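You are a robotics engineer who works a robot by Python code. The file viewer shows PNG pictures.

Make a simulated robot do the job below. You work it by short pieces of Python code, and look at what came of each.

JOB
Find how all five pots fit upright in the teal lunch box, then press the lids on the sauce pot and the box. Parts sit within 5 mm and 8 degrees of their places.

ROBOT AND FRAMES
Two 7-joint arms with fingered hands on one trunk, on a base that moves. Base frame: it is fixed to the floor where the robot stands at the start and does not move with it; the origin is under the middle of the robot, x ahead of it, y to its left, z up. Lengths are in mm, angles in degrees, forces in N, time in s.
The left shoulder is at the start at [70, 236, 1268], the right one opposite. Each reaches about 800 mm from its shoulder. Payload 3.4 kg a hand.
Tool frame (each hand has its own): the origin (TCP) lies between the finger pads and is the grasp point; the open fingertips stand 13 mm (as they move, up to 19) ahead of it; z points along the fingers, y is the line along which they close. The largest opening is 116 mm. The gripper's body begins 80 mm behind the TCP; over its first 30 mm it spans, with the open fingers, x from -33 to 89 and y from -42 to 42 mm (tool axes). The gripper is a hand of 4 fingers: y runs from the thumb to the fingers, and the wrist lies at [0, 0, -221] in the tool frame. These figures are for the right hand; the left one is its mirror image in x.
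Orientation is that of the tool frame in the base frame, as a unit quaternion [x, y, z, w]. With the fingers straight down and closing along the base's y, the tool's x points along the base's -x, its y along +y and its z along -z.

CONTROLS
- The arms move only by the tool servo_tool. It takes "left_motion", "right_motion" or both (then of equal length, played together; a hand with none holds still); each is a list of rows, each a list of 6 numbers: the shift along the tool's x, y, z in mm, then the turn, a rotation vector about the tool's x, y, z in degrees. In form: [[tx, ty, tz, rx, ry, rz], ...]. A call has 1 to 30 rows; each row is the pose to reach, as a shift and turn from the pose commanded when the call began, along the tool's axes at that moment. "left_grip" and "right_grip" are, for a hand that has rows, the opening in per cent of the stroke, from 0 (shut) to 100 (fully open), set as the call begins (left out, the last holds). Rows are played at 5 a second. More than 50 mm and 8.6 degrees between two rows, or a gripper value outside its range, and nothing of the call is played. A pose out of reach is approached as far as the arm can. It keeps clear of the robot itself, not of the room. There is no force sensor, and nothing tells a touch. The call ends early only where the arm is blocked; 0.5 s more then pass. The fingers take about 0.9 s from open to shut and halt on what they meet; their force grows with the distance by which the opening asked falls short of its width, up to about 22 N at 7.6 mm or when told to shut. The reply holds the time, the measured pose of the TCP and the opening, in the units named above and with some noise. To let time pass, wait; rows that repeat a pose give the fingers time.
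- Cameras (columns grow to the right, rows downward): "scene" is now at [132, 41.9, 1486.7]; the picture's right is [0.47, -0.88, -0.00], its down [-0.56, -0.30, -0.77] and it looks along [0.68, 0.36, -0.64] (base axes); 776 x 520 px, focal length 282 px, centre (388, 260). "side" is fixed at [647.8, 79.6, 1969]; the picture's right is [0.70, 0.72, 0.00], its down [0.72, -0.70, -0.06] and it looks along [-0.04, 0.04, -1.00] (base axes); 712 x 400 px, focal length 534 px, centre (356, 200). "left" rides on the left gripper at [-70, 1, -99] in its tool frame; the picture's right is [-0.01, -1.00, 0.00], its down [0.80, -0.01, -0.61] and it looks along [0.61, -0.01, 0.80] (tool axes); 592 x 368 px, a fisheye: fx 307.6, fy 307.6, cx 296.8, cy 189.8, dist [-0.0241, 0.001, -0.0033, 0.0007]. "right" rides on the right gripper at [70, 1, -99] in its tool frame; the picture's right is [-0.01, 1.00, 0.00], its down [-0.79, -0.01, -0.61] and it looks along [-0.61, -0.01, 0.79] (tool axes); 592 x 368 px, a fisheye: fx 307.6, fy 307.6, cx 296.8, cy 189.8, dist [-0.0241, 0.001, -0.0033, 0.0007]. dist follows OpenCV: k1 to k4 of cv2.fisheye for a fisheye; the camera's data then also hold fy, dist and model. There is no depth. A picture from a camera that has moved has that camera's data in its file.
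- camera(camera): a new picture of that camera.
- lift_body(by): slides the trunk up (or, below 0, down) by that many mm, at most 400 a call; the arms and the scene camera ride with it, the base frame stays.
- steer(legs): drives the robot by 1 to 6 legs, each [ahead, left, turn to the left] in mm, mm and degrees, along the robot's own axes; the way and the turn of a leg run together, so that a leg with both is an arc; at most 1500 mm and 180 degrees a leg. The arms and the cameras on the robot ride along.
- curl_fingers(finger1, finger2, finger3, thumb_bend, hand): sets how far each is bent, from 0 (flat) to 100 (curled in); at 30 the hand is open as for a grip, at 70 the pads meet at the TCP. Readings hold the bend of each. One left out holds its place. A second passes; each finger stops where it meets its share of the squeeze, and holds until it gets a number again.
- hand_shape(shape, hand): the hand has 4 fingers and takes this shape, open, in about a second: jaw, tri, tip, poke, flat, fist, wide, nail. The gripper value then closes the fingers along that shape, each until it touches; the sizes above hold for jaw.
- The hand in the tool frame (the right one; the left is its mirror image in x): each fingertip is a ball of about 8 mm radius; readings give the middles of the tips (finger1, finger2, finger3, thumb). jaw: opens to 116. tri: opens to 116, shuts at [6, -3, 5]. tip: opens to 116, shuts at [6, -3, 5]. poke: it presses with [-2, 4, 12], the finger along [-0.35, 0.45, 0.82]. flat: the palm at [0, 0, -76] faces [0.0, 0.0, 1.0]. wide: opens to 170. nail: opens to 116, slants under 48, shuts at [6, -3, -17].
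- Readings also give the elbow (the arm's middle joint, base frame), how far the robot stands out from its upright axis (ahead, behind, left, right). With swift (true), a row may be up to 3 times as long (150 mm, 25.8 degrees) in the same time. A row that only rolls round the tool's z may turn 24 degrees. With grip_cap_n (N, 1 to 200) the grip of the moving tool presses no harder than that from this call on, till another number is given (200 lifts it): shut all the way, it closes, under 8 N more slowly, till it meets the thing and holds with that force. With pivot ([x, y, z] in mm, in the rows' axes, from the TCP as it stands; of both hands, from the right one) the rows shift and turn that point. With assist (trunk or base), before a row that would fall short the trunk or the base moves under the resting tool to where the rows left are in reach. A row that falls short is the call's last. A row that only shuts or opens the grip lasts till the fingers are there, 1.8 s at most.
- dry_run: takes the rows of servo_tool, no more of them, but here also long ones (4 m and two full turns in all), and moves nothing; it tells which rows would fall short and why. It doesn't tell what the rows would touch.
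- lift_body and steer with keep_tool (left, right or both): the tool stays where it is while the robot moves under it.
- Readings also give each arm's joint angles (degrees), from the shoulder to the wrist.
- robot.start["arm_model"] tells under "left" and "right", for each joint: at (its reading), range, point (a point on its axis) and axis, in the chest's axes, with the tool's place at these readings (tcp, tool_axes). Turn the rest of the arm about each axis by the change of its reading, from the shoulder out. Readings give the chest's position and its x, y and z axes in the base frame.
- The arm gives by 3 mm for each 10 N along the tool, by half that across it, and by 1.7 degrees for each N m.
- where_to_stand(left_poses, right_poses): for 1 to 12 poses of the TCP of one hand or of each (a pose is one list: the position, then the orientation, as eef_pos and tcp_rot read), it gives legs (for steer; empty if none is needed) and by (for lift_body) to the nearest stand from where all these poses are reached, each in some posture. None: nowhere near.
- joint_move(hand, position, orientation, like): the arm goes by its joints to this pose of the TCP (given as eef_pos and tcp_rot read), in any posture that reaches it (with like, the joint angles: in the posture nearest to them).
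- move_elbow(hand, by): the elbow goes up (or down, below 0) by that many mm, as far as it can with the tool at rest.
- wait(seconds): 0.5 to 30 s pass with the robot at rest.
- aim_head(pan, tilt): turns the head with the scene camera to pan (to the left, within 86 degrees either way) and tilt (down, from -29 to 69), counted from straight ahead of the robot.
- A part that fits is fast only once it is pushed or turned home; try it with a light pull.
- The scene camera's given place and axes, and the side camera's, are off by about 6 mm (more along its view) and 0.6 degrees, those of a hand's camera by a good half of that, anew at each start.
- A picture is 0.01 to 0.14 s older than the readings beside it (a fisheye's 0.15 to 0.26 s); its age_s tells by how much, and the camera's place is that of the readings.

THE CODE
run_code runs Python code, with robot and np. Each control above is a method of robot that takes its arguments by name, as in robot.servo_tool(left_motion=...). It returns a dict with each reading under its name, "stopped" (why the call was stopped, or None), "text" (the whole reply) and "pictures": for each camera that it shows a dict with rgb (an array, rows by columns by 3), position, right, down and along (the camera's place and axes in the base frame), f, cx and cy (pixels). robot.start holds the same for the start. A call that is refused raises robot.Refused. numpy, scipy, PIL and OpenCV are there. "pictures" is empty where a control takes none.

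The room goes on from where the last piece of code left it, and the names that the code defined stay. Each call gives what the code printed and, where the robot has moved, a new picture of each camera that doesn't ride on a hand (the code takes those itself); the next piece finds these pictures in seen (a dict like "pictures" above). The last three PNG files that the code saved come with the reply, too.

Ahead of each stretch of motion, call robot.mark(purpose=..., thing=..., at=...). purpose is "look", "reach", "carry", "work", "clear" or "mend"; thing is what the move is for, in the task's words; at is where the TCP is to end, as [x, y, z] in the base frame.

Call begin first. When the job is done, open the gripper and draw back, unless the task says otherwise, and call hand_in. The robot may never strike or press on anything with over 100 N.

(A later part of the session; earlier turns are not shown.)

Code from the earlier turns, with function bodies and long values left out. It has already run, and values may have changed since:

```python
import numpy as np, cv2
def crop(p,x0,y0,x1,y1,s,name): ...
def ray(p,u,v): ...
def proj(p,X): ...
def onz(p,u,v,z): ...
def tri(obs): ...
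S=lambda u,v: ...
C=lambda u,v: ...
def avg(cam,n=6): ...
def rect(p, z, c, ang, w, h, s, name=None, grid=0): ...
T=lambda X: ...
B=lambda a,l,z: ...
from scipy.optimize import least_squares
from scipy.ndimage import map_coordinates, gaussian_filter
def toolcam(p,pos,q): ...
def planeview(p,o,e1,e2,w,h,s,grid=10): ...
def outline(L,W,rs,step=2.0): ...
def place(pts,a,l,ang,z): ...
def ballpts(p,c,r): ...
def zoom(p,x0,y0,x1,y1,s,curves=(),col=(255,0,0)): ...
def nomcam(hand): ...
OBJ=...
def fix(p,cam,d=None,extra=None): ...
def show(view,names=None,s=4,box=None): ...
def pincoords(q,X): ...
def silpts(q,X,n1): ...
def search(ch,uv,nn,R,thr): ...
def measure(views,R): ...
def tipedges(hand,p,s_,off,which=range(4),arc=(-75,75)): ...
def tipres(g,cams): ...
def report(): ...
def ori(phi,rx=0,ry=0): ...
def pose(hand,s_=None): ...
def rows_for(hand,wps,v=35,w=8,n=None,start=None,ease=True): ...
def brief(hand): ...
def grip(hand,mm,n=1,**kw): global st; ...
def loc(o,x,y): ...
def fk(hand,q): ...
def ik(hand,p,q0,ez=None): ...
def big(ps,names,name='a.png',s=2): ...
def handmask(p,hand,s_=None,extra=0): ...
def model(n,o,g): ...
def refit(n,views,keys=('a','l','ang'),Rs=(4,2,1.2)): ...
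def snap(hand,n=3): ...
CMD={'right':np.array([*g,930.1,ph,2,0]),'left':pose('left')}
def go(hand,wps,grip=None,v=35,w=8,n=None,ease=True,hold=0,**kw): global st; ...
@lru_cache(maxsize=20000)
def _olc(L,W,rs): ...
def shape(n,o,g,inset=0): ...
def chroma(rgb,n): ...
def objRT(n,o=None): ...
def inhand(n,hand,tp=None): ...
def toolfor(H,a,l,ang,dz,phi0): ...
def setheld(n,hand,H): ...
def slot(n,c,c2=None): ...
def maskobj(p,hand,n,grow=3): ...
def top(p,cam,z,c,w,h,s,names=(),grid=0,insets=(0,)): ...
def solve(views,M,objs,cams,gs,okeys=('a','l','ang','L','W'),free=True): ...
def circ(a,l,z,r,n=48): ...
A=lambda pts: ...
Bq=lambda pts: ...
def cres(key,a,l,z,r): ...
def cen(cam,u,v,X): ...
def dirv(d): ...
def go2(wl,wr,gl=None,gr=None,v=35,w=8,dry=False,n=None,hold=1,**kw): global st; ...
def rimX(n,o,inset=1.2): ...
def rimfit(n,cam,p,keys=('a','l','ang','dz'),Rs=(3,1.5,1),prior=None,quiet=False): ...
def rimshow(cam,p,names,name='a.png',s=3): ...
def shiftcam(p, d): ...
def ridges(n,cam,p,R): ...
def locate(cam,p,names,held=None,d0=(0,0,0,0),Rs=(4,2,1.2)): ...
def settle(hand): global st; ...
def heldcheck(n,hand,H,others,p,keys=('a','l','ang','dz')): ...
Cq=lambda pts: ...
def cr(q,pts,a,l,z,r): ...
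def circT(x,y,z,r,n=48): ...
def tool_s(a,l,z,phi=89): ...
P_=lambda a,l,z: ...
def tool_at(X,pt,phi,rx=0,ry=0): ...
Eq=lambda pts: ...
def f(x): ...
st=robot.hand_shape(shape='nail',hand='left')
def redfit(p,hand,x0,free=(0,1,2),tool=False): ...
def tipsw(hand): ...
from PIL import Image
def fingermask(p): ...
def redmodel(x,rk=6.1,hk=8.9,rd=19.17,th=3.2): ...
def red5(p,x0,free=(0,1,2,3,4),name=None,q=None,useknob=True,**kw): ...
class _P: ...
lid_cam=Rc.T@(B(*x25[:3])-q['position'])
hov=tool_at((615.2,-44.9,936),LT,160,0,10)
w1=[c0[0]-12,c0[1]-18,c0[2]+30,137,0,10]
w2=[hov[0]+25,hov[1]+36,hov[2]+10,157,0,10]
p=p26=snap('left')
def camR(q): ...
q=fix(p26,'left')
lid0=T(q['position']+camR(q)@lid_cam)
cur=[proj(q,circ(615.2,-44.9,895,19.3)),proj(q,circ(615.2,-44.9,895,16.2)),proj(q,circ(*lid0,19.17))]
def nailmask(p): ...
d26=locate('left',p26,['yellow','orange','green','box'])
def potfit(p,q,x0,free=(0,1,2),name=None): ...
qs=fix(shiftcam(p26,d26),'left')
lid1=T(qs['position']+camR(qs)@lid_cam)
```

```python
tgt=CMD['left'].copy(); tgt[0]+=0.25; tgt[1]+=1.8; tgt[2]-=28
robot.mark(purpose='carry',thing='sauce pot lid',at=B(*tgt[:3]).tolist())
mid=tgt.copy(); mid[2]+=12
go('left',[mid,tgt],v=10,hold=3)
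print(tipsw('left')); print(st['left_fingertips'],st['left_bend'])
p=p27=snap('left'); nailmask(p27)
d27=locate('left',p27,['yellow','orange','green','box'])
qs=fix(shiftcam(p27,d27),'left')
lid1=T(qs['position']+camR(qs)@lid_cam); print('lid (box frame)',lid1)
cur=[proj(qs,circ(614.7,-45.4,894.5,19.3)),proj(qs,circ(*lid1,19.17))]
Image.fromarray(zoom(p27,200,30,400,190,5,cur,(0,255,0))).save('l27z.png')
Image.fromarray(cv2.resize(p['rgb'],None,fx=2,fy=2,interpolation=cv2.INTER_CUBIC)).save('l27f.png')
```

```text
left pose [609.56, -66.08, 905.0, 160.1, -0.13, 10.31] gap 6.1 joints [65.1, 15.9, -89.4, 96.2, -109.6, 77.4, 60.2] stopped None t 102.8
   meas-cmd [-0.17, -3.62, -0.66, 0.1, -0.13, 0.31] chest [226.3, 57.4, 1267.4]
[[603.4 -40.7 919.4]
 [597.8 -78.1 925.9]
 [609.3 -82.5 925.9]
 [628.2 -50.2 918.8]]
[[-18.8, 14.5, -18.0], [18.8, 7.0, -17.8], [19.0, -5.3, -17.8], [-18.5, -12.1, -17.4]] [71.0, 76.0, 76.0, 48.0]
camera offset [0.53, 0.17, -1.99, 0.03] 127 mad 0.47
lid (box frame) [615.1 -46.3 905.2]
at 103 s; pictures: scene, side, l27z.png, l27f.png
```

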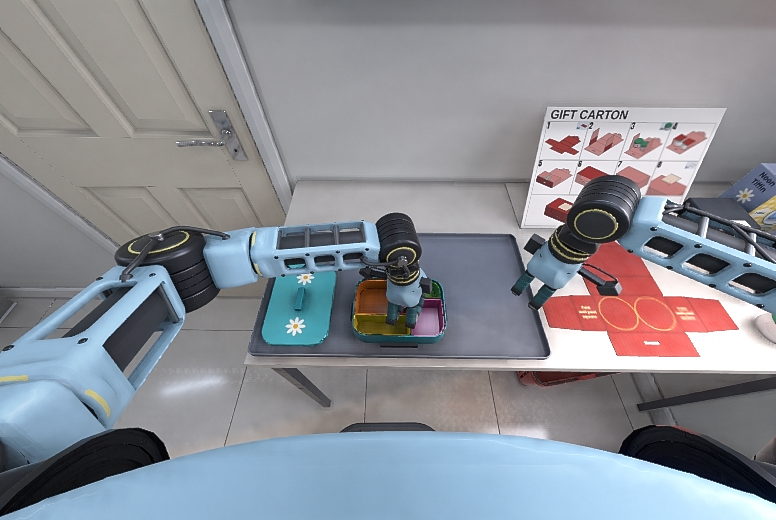

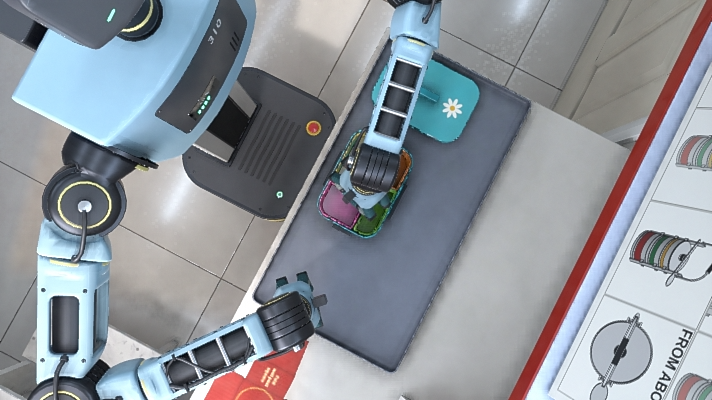

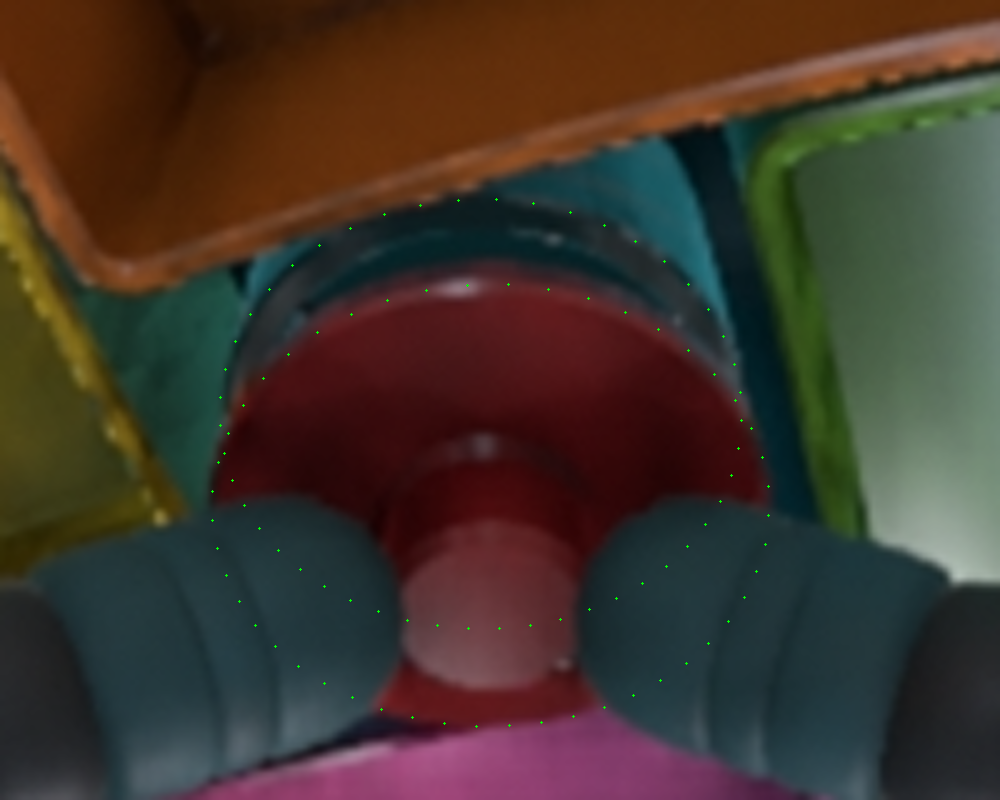

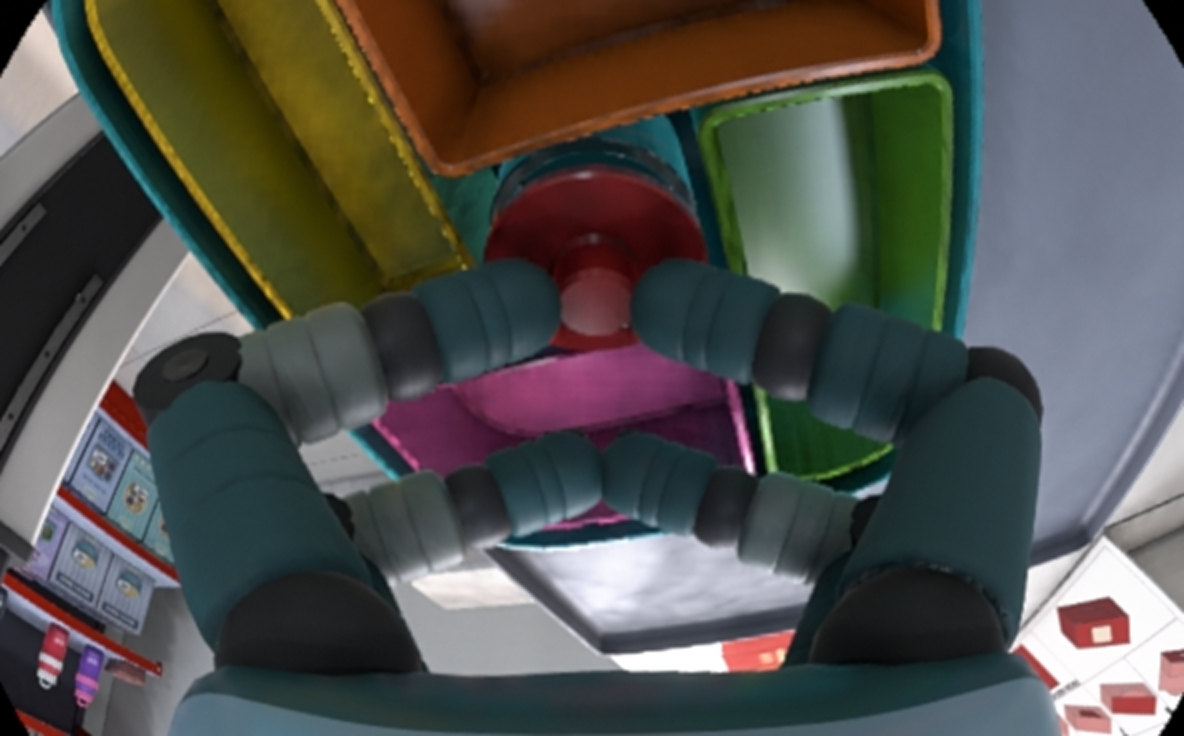

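```python
tgt=CMD['left'].copy(); tgt[0]-=0.3; tgt[1]+=0.9; tgt[2]-=8.5
robot.mark(purpose='carry',thing='sauce pot lid',at=B(*tgt[:3]).tolist())
mid=tgt.copy(); mid[2]+=4
go('left',[mid,tgt],v=4,hold=3)
print(tipsw('left')); print(st['left_fingertips'],st['left_bend'])
def lidlook(name,pot=(614.7,-45.4,894.5)):
    p=snap('left'); nailmask(p)
    d=locate('left',p,['yellow','orange','green','box'])
    qs=fix(shiftcam(p,d),'left')
    lid1=T(qs['position']+camR(qs)@lid_cam); print('lid (box frame) if unslipped',lid1)
    cur=[proj(qs,circ(*pot,19.3)),proj(qs,circ(*lid1,19.17))]
    Image.fromarray(zoom(p,200,30,400,190,5,cur,(0,255,0))).save(name+'z.png')
    Image.fromarray(cv2.resize(p['rgb'],None,fx=2,fy=2,interpolation=cv2.INTER_CUBIC)).save(name+'f.png')
    return p,qs,lid1
p28,q28,l28=lidlook('l28')
```

```text
left pose [608.84, -62.88, 897.6, 160.1, -0.13, 10.31] gap 6.1 joints [64.4, 16.0, -89.9, 95.5, -110.2, 76.6, 59.6] stopped None t 104.5
   meas-cmd [-0.59, -1.32, 0.44, 0.1, -0.13, 0.31] chest [226.3, 57.4, 1267.4]
[[602.6 -37.5 912. ]
 [597.1 -74.9 918.5]
 [608.6 -79.3 918.5]
 [627.5 -47.  911.4]]
[[-18.8, 14.5, -18.0], [18.8, 7.0, -17.8], [19.0, -5.3, -17.8], [-18.5, -12.1, -17.4]] [71.0, 76.0, 76.0, 48.0]
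camera offset [-0.31, 0.25, -0.59, 0.13] 108 mad 0.35
lid (box frame) if unslipped [616.4 -44.1 897.4]
at 105 s; pictures: scene, side, l28z.png, l28f.png
```

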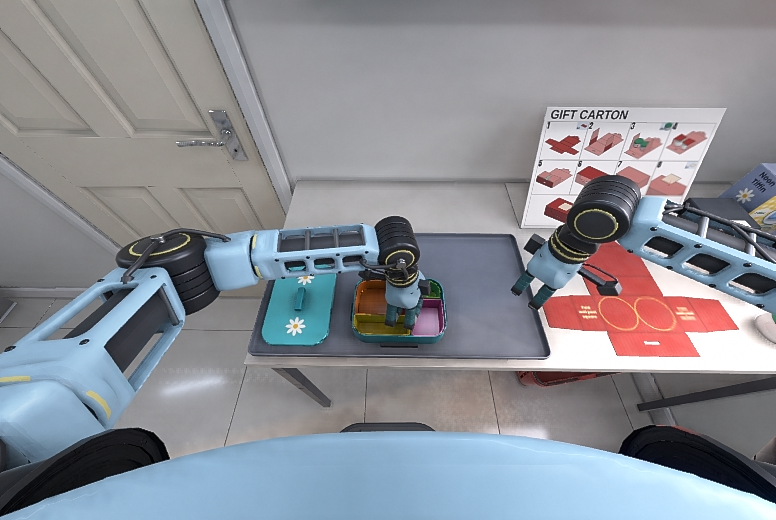

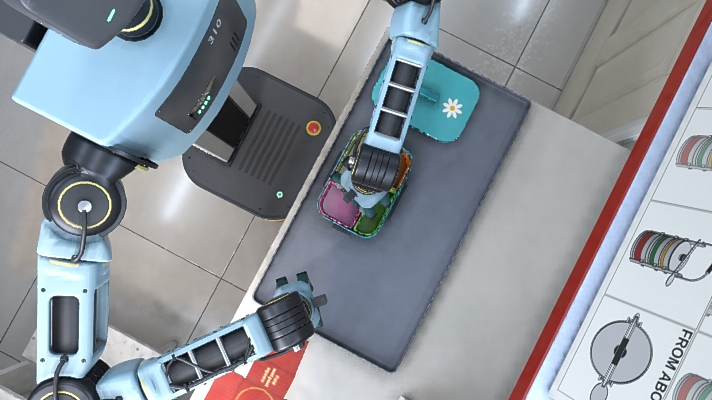

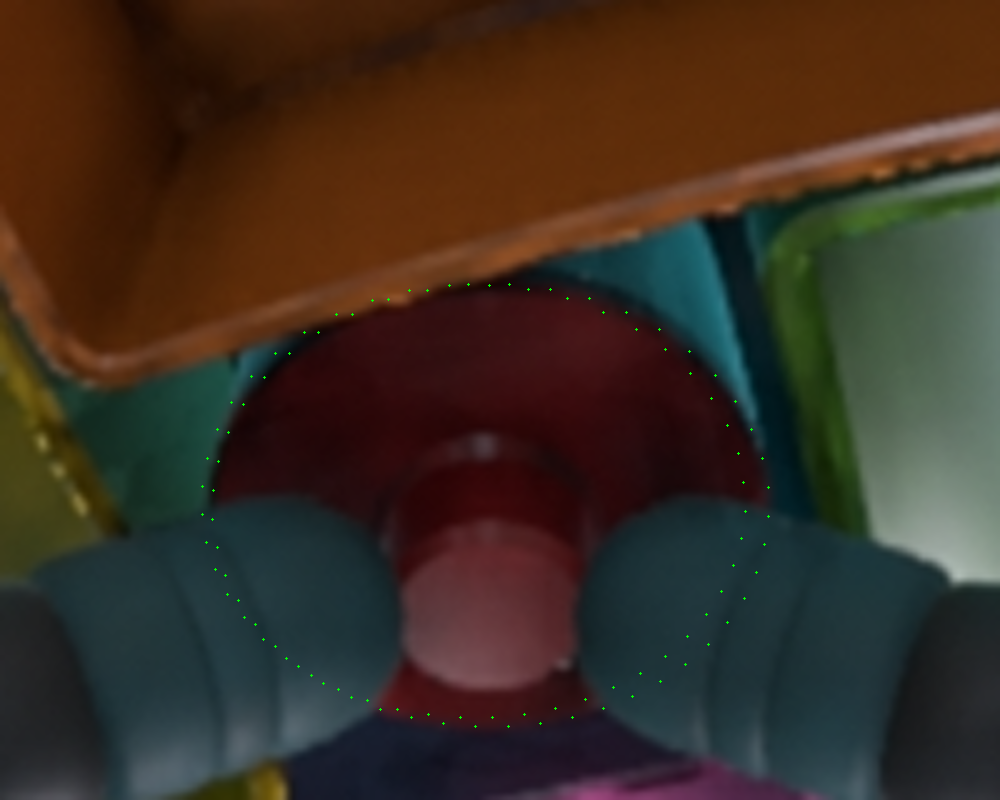

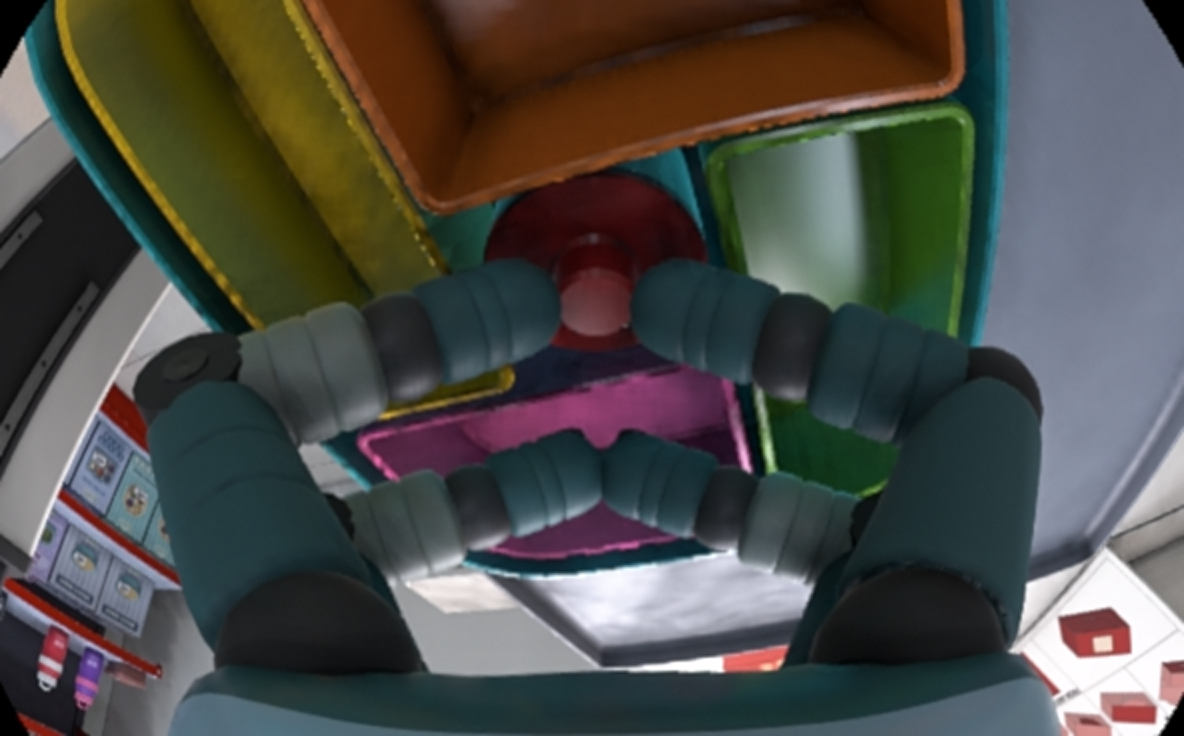

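```python
def gam(p,g=0.5):
    q=dict(p); q['rgb']=(255*(p['rgb']/255.)**g).astype(np.uint8); return q
pa=snap('left',8); nailmask(pa)
a_=zoom(gam(pa),230,70,370,190,7)
Image.fromarray(a_).save('l28g.png')
for k in range(3):
    d=locate('left',pa,['yellow','orange','green','box'] if k==0 else ['yellow','orange','green','pink'] if k==1 else ['orange','green','yellow'],d0=(0,0,0,0))
    qs=fix(shiftcam(pa,d),'left'); print(T(qs['position']+camR(qs)@lid_cam))
cur=[proj(qs,rimX(n,OBJ[n])[0]) for n in ['yellow','orange','green','pink','box']]
Image.fromarray(zoom(pa,0,0,592,330,2,cur,(255,255,255))).save('l28r.png')
```

```text
camera offset [-0.31, 0.26, -0.59, 0.13] 110 mad 0.35
[616.4 -44.1 897.4]
camera offset [-0.27, 0.23, -0.59, 0.16] 96 mad 0.31
[616.5 -44.2 897.4]
camera offset [-0.27, 0.23, -0.59, 0.16] 96 mad 0.31
[616.5 -44.2 897.4]
at 105 s; pictures: l28g.png, l28r.png
```

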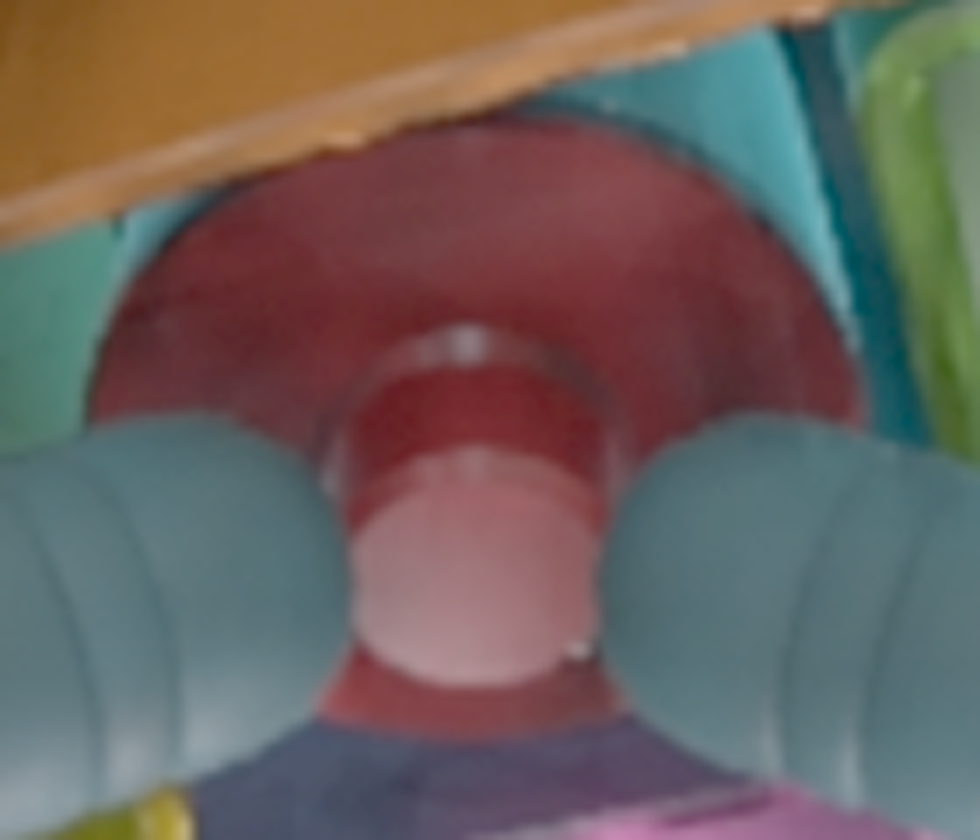

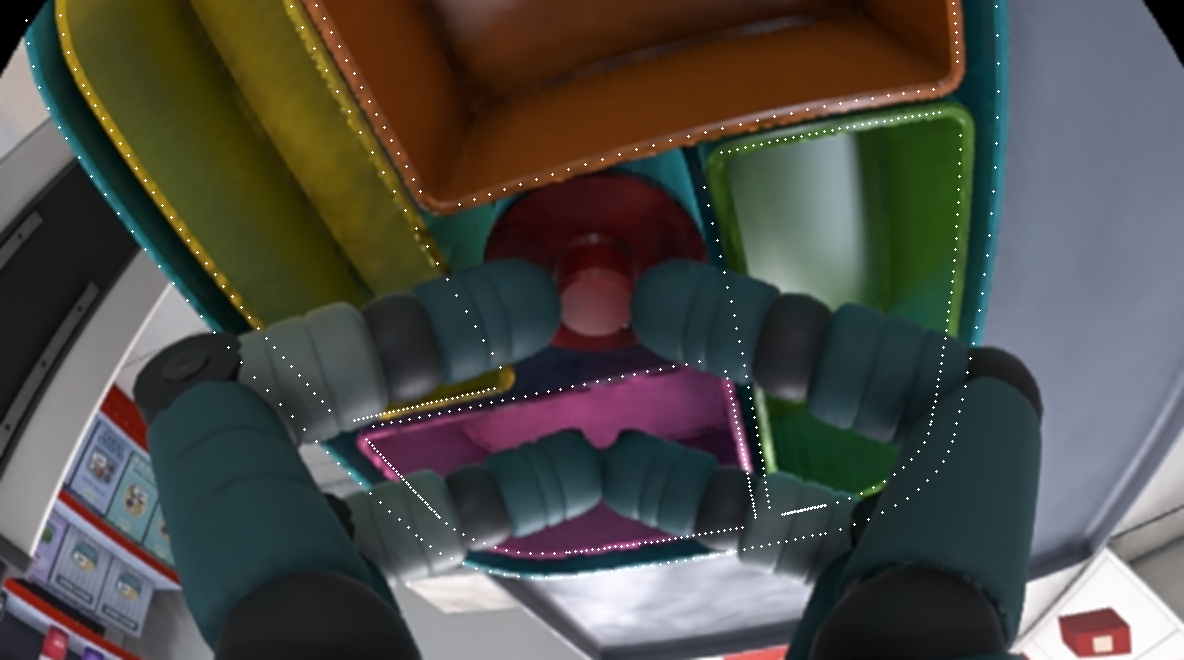

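```python
c_touch=CMD['left'].copy()
mid=c_touch.copy(); mid[0]-=0.6; mid[1]-=0.5; mid[2]-=1
tgt=mid.copy(); tgt[2]-=7
robot.mark(purpose='work',thing='sauce pot lid',at=B(*tgt[:3]).tolist())
go('left',[mid,tgt],v=2.5,hold=3)
print(tipsw('left')); print(st['left_fingertips'],st['left_bend'])
p29,q29,l29=lidlook('l29')
Image.fromarray(zoom(gam(p29),230,70,370,190,7)).save('l29g.png')
```

```text
left pose [608.68, -64.3, 894.1, 160.02, 0.28, 9.73] gap 6.6 joints [64.2, 15.5, -90.3, 94.8, -110.7, 76.5, 59.7] stopped None t 106.4
   meas-cmd [-0.15, -2.25, 4.94, 0.02, 0.28, -0.27] chest [225.7, 56.4, 1267.0]
[[602.8 -38.9 909.3]
 [597.6 -77.2 914.9]
 [609.4 -81.6 915.6]
 [626.9 -46.6 909.2]]
[[-19.0, 14.1, -18.8], [19.2, 5.9, -17.8], [19.4, -6.7, -18.5], [-20.0, -11.1, -18.7]] [72.0, 76.0, 76.0, 48.0]
camera offset [0.58, 1.31, -0.39, 0.22] 103 mad 0.32
lid (box frame) if unslipped [615.7 -45.6 894.8]
at 106 s; pictures: scene, side, l29z.png, l29f.png, l29g.png
```

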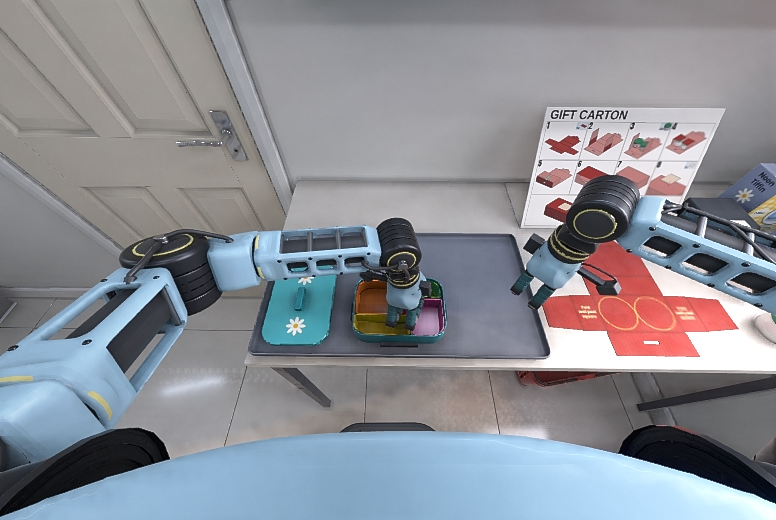

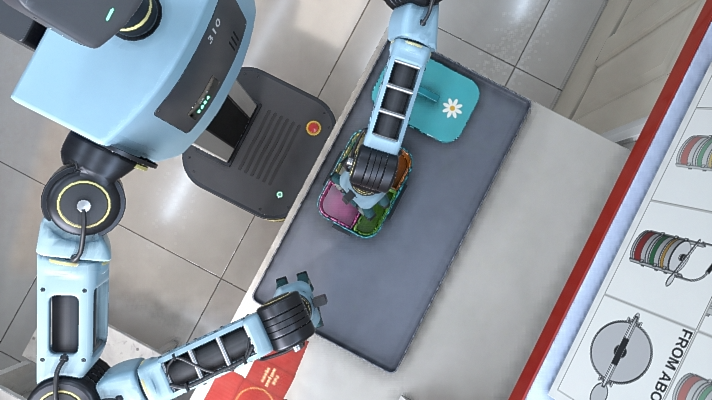

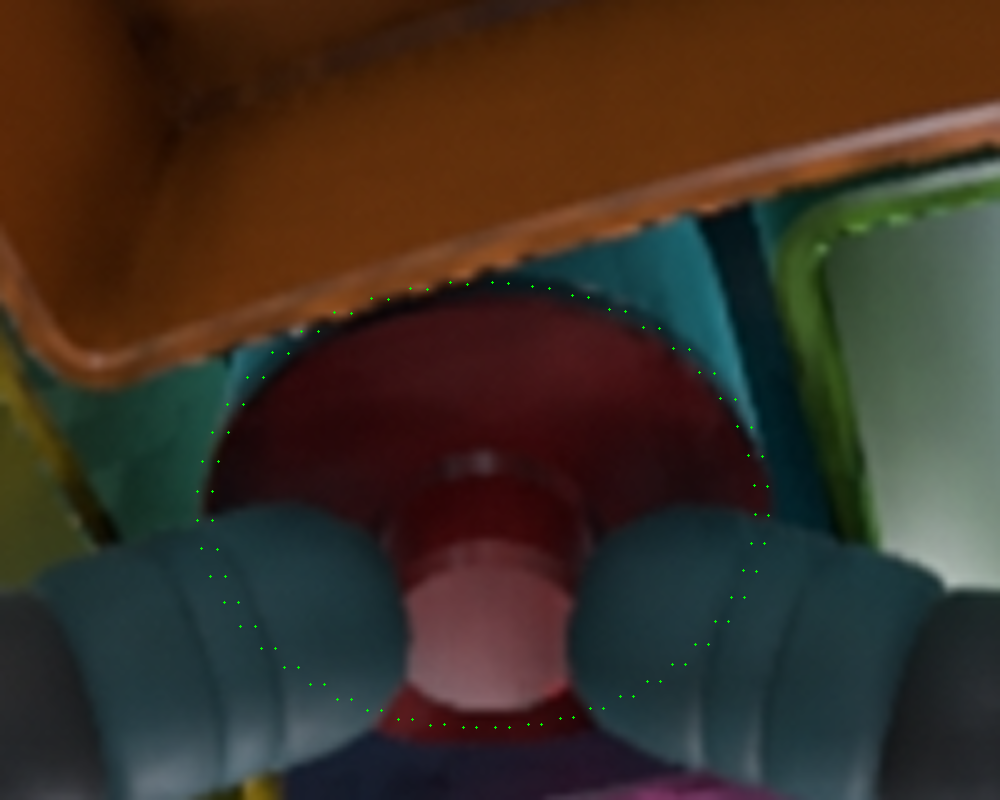

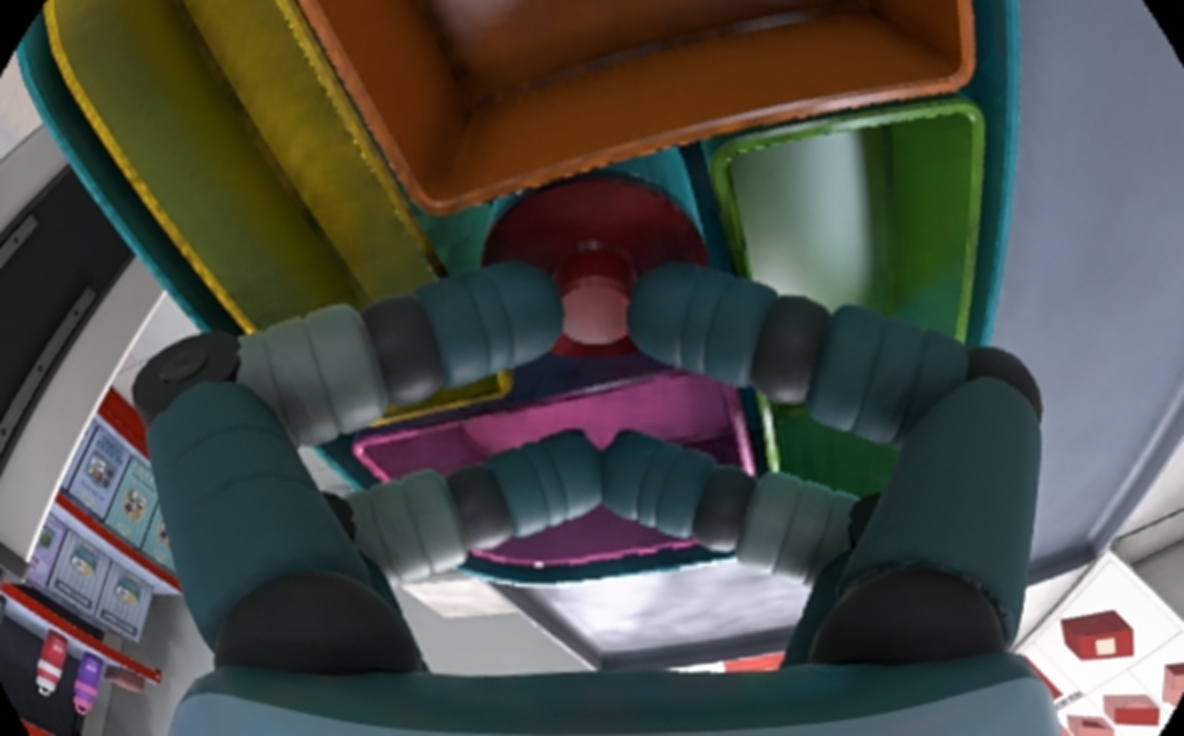

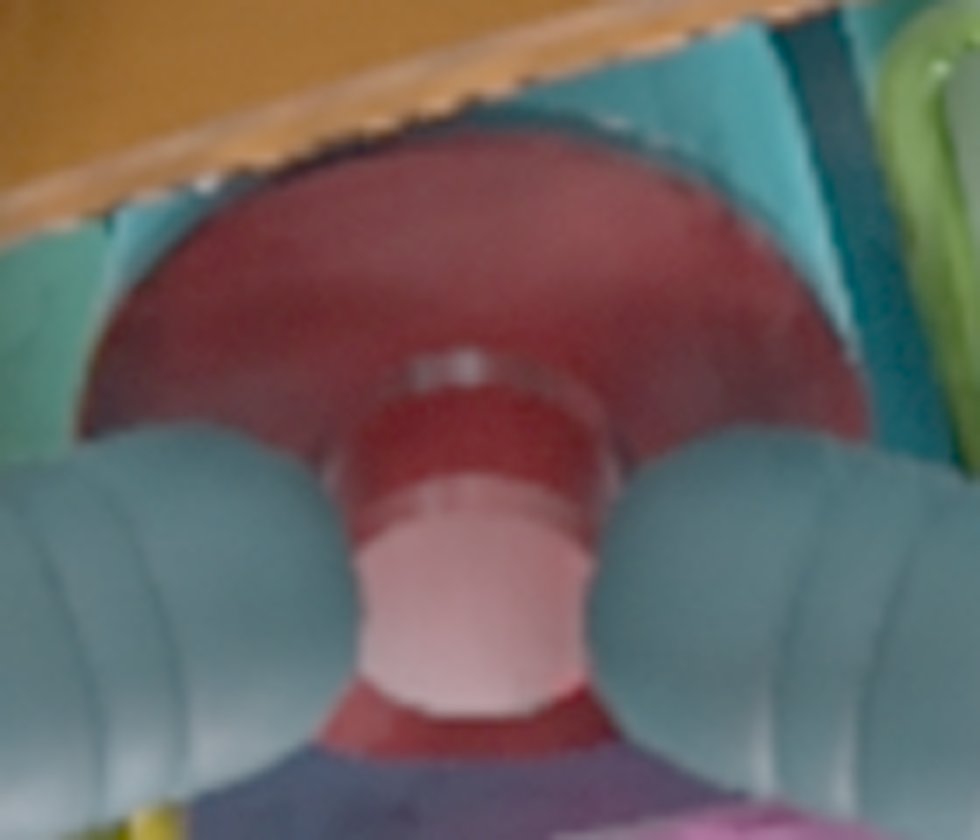

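```python
tgt=CMD['left'].copy(); tgt[2]-=4.5
robot.mark(purpose='work',thing='sauce pot lid',at=B(*tgt[:3]).tolist())
go('left',[tgt],v=2.5,hold=3)
print(tipsw('left')); print(st['left_fingertips'],st['left_bend'])
p30,q30,l30=lidlook('l30')
Image.fromarray(zoom(gam(p30),230,70,370,190,7)).save('l30g.png')
```

```text
left pose [610.23, -64.72, 892.4, 160.02, 0.36, 9.65] gap 7.2 joints [64.2, 15.3, -90.4, 94.6, -110.8, 76.5, 59.6] stopped None t 107.5
   meas-cmd [1.4, -2.66, 7.74, 0.02, 0.36, -0.35] chest [225.4, 56.1, 1268.0]
[[605.1 -38.4 908.2]
 [599.1 -77.6 913.1]
 [610.9 -82.  913.9]
 [627.6 -47.8 909.2]]
[[-20.0, 13.7, -19.5], [19.2, 5.9, -17.8], [19.4, -6.7, -18.5], [-18.7, -10.7, -20.2]] [72.0, 76.0, 76.0, 48.0]
camera offset [0.75, 0.03, -1.07, 0.2] 99 mad 0.33
lid (box frame) if unslipped [615.9 -45.6 893.9]
at 108 s; pictures: scene, side, l30z.png, l30f.png, l30g.png
```

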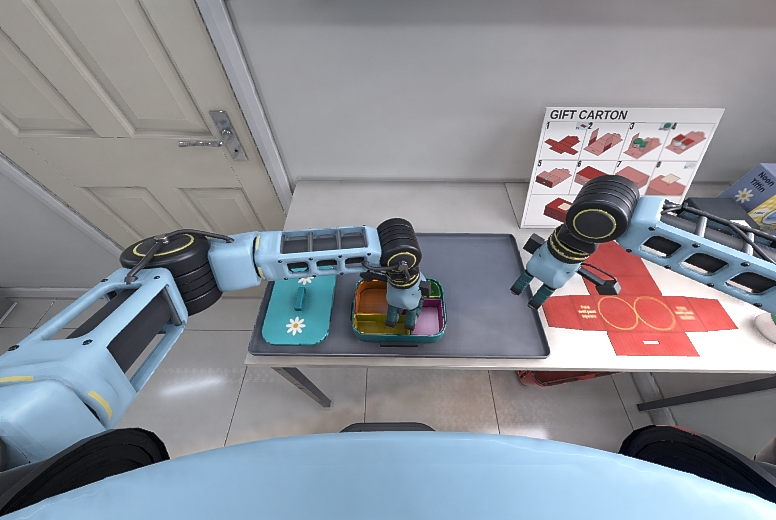

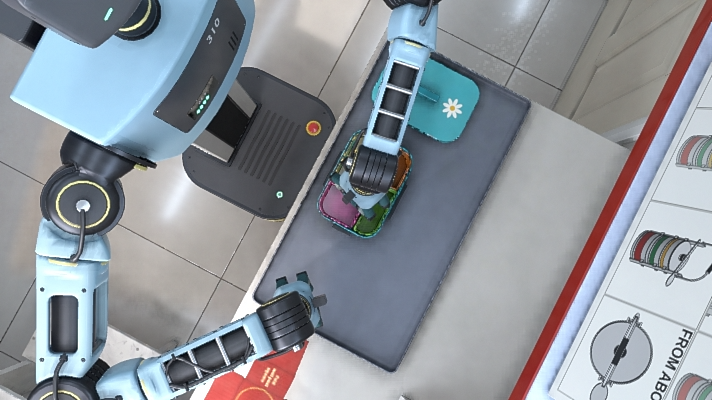

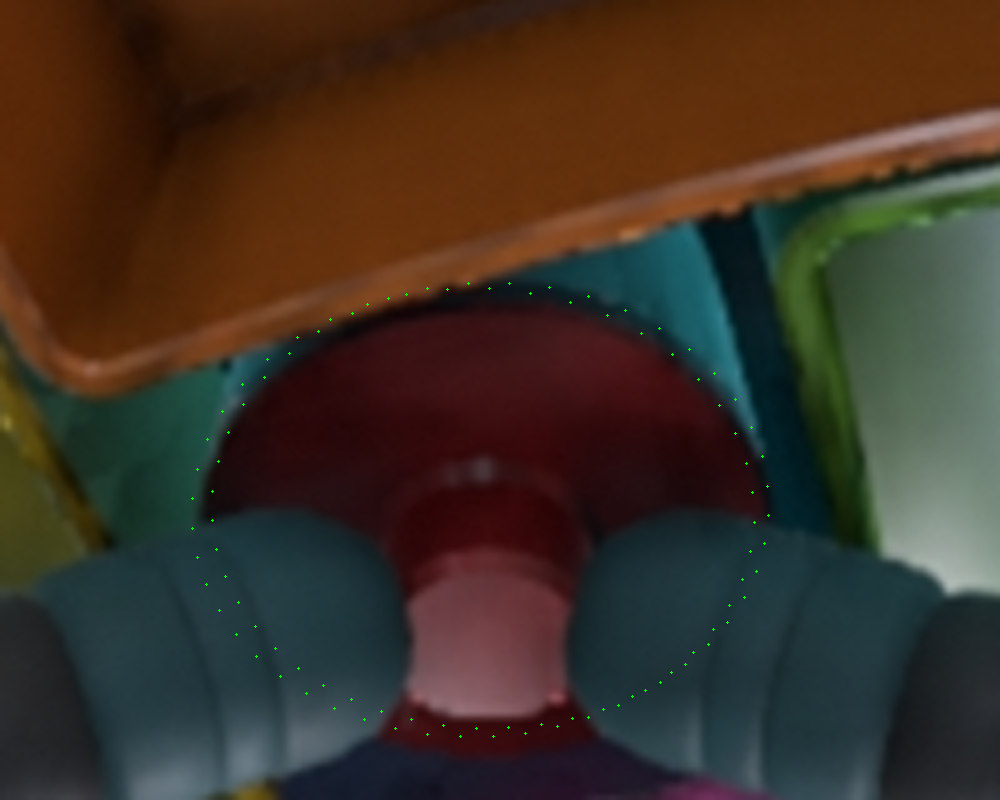

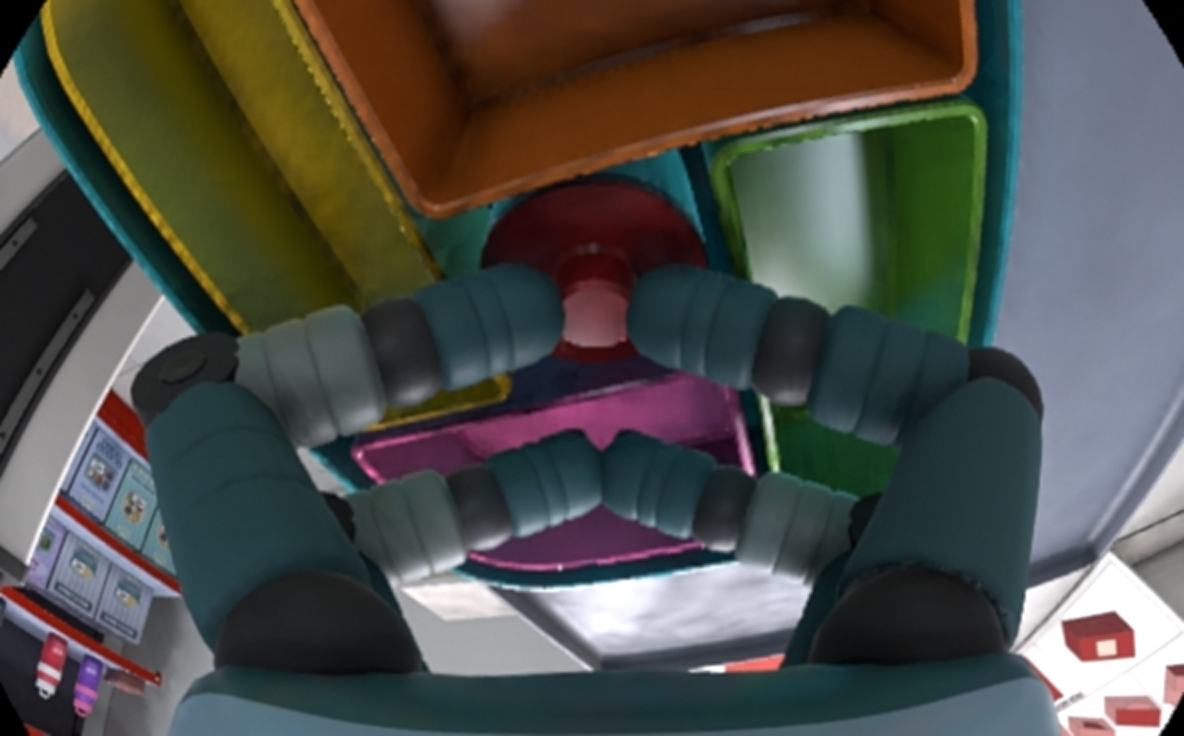

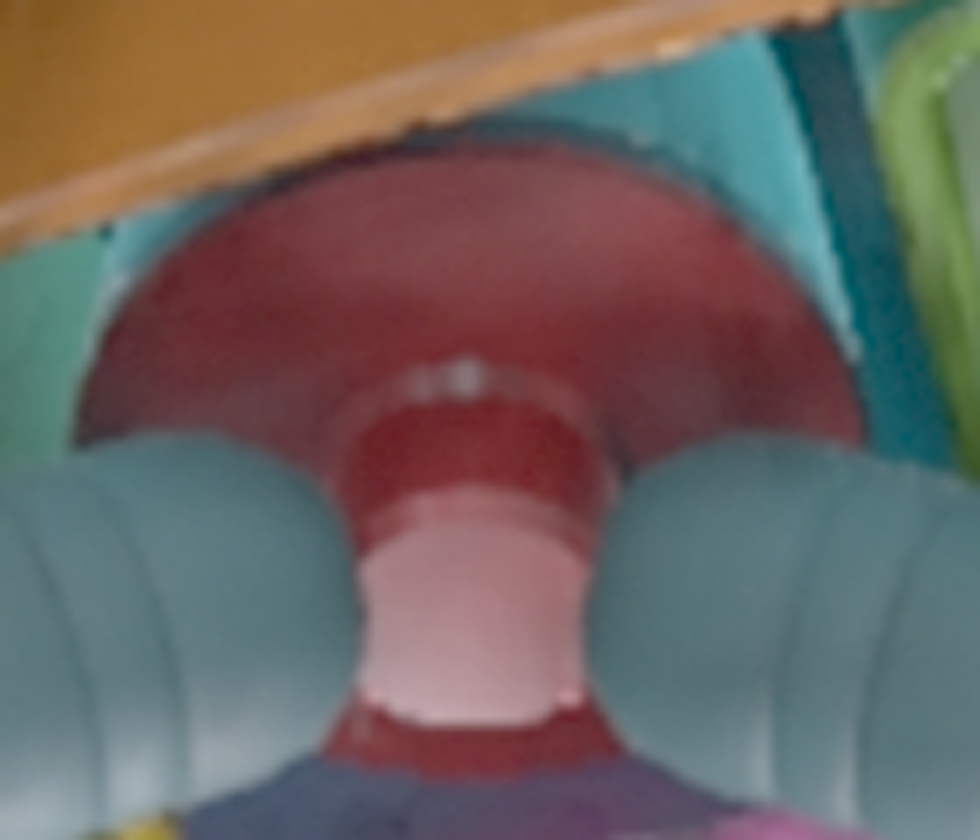

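```python
tgt=CMD['left'].copy(); tgt[2]=c_touch[2]+7.5
robot.mark(purpose='work',thing='sauce pot lid (light pull to try it)',at=B(*tgt[:3]).tolist())
go('left',[tgt],v=5,hold=3)
print(tipsw('left')); print(st['left_fingertips'],st['left_bend'])
p31,q31,l31=lidlook('l31')
Image.fromarray(zoom(gam(p31),230,50,370,190,7)).save('l31g.png')
```

```text
left pose [609.1, -63.39, 905.2, 160.18, -0.14, 9.98] gap 5.7 joints [66.0, 16.0, -90.5, 96.3, -108.9, 76.9, 60.5] stopped None t 109.6
   meas-cmd [0.26, -1.33, 0.54, 0.18, -0.14, -0.02] chest [227.7, 56.8, 1269.1]
[[602.8 -38.3 919.1]
 [597.1 -75.5 925.8]
 [609.3 -80.4 925.7]
 [628.  -47.3 919.1]]
[[-18.7, 14.5, -17.4], [18.8, 7.2, -17.6], [19.3, -5.9, -17.4], [-18.8, -12.3, -17.5]] [71.0, 76.0, 76.0, 48.0]
camera offset [-0.74, -0.36, -1.3, 0.19] 126 mad 0.6
lid (box frame) if unslipped [615.  -44.9 905.5]
at 110 s; pictures: scene, side, l31z.png, l31f.png, l31g.png
```

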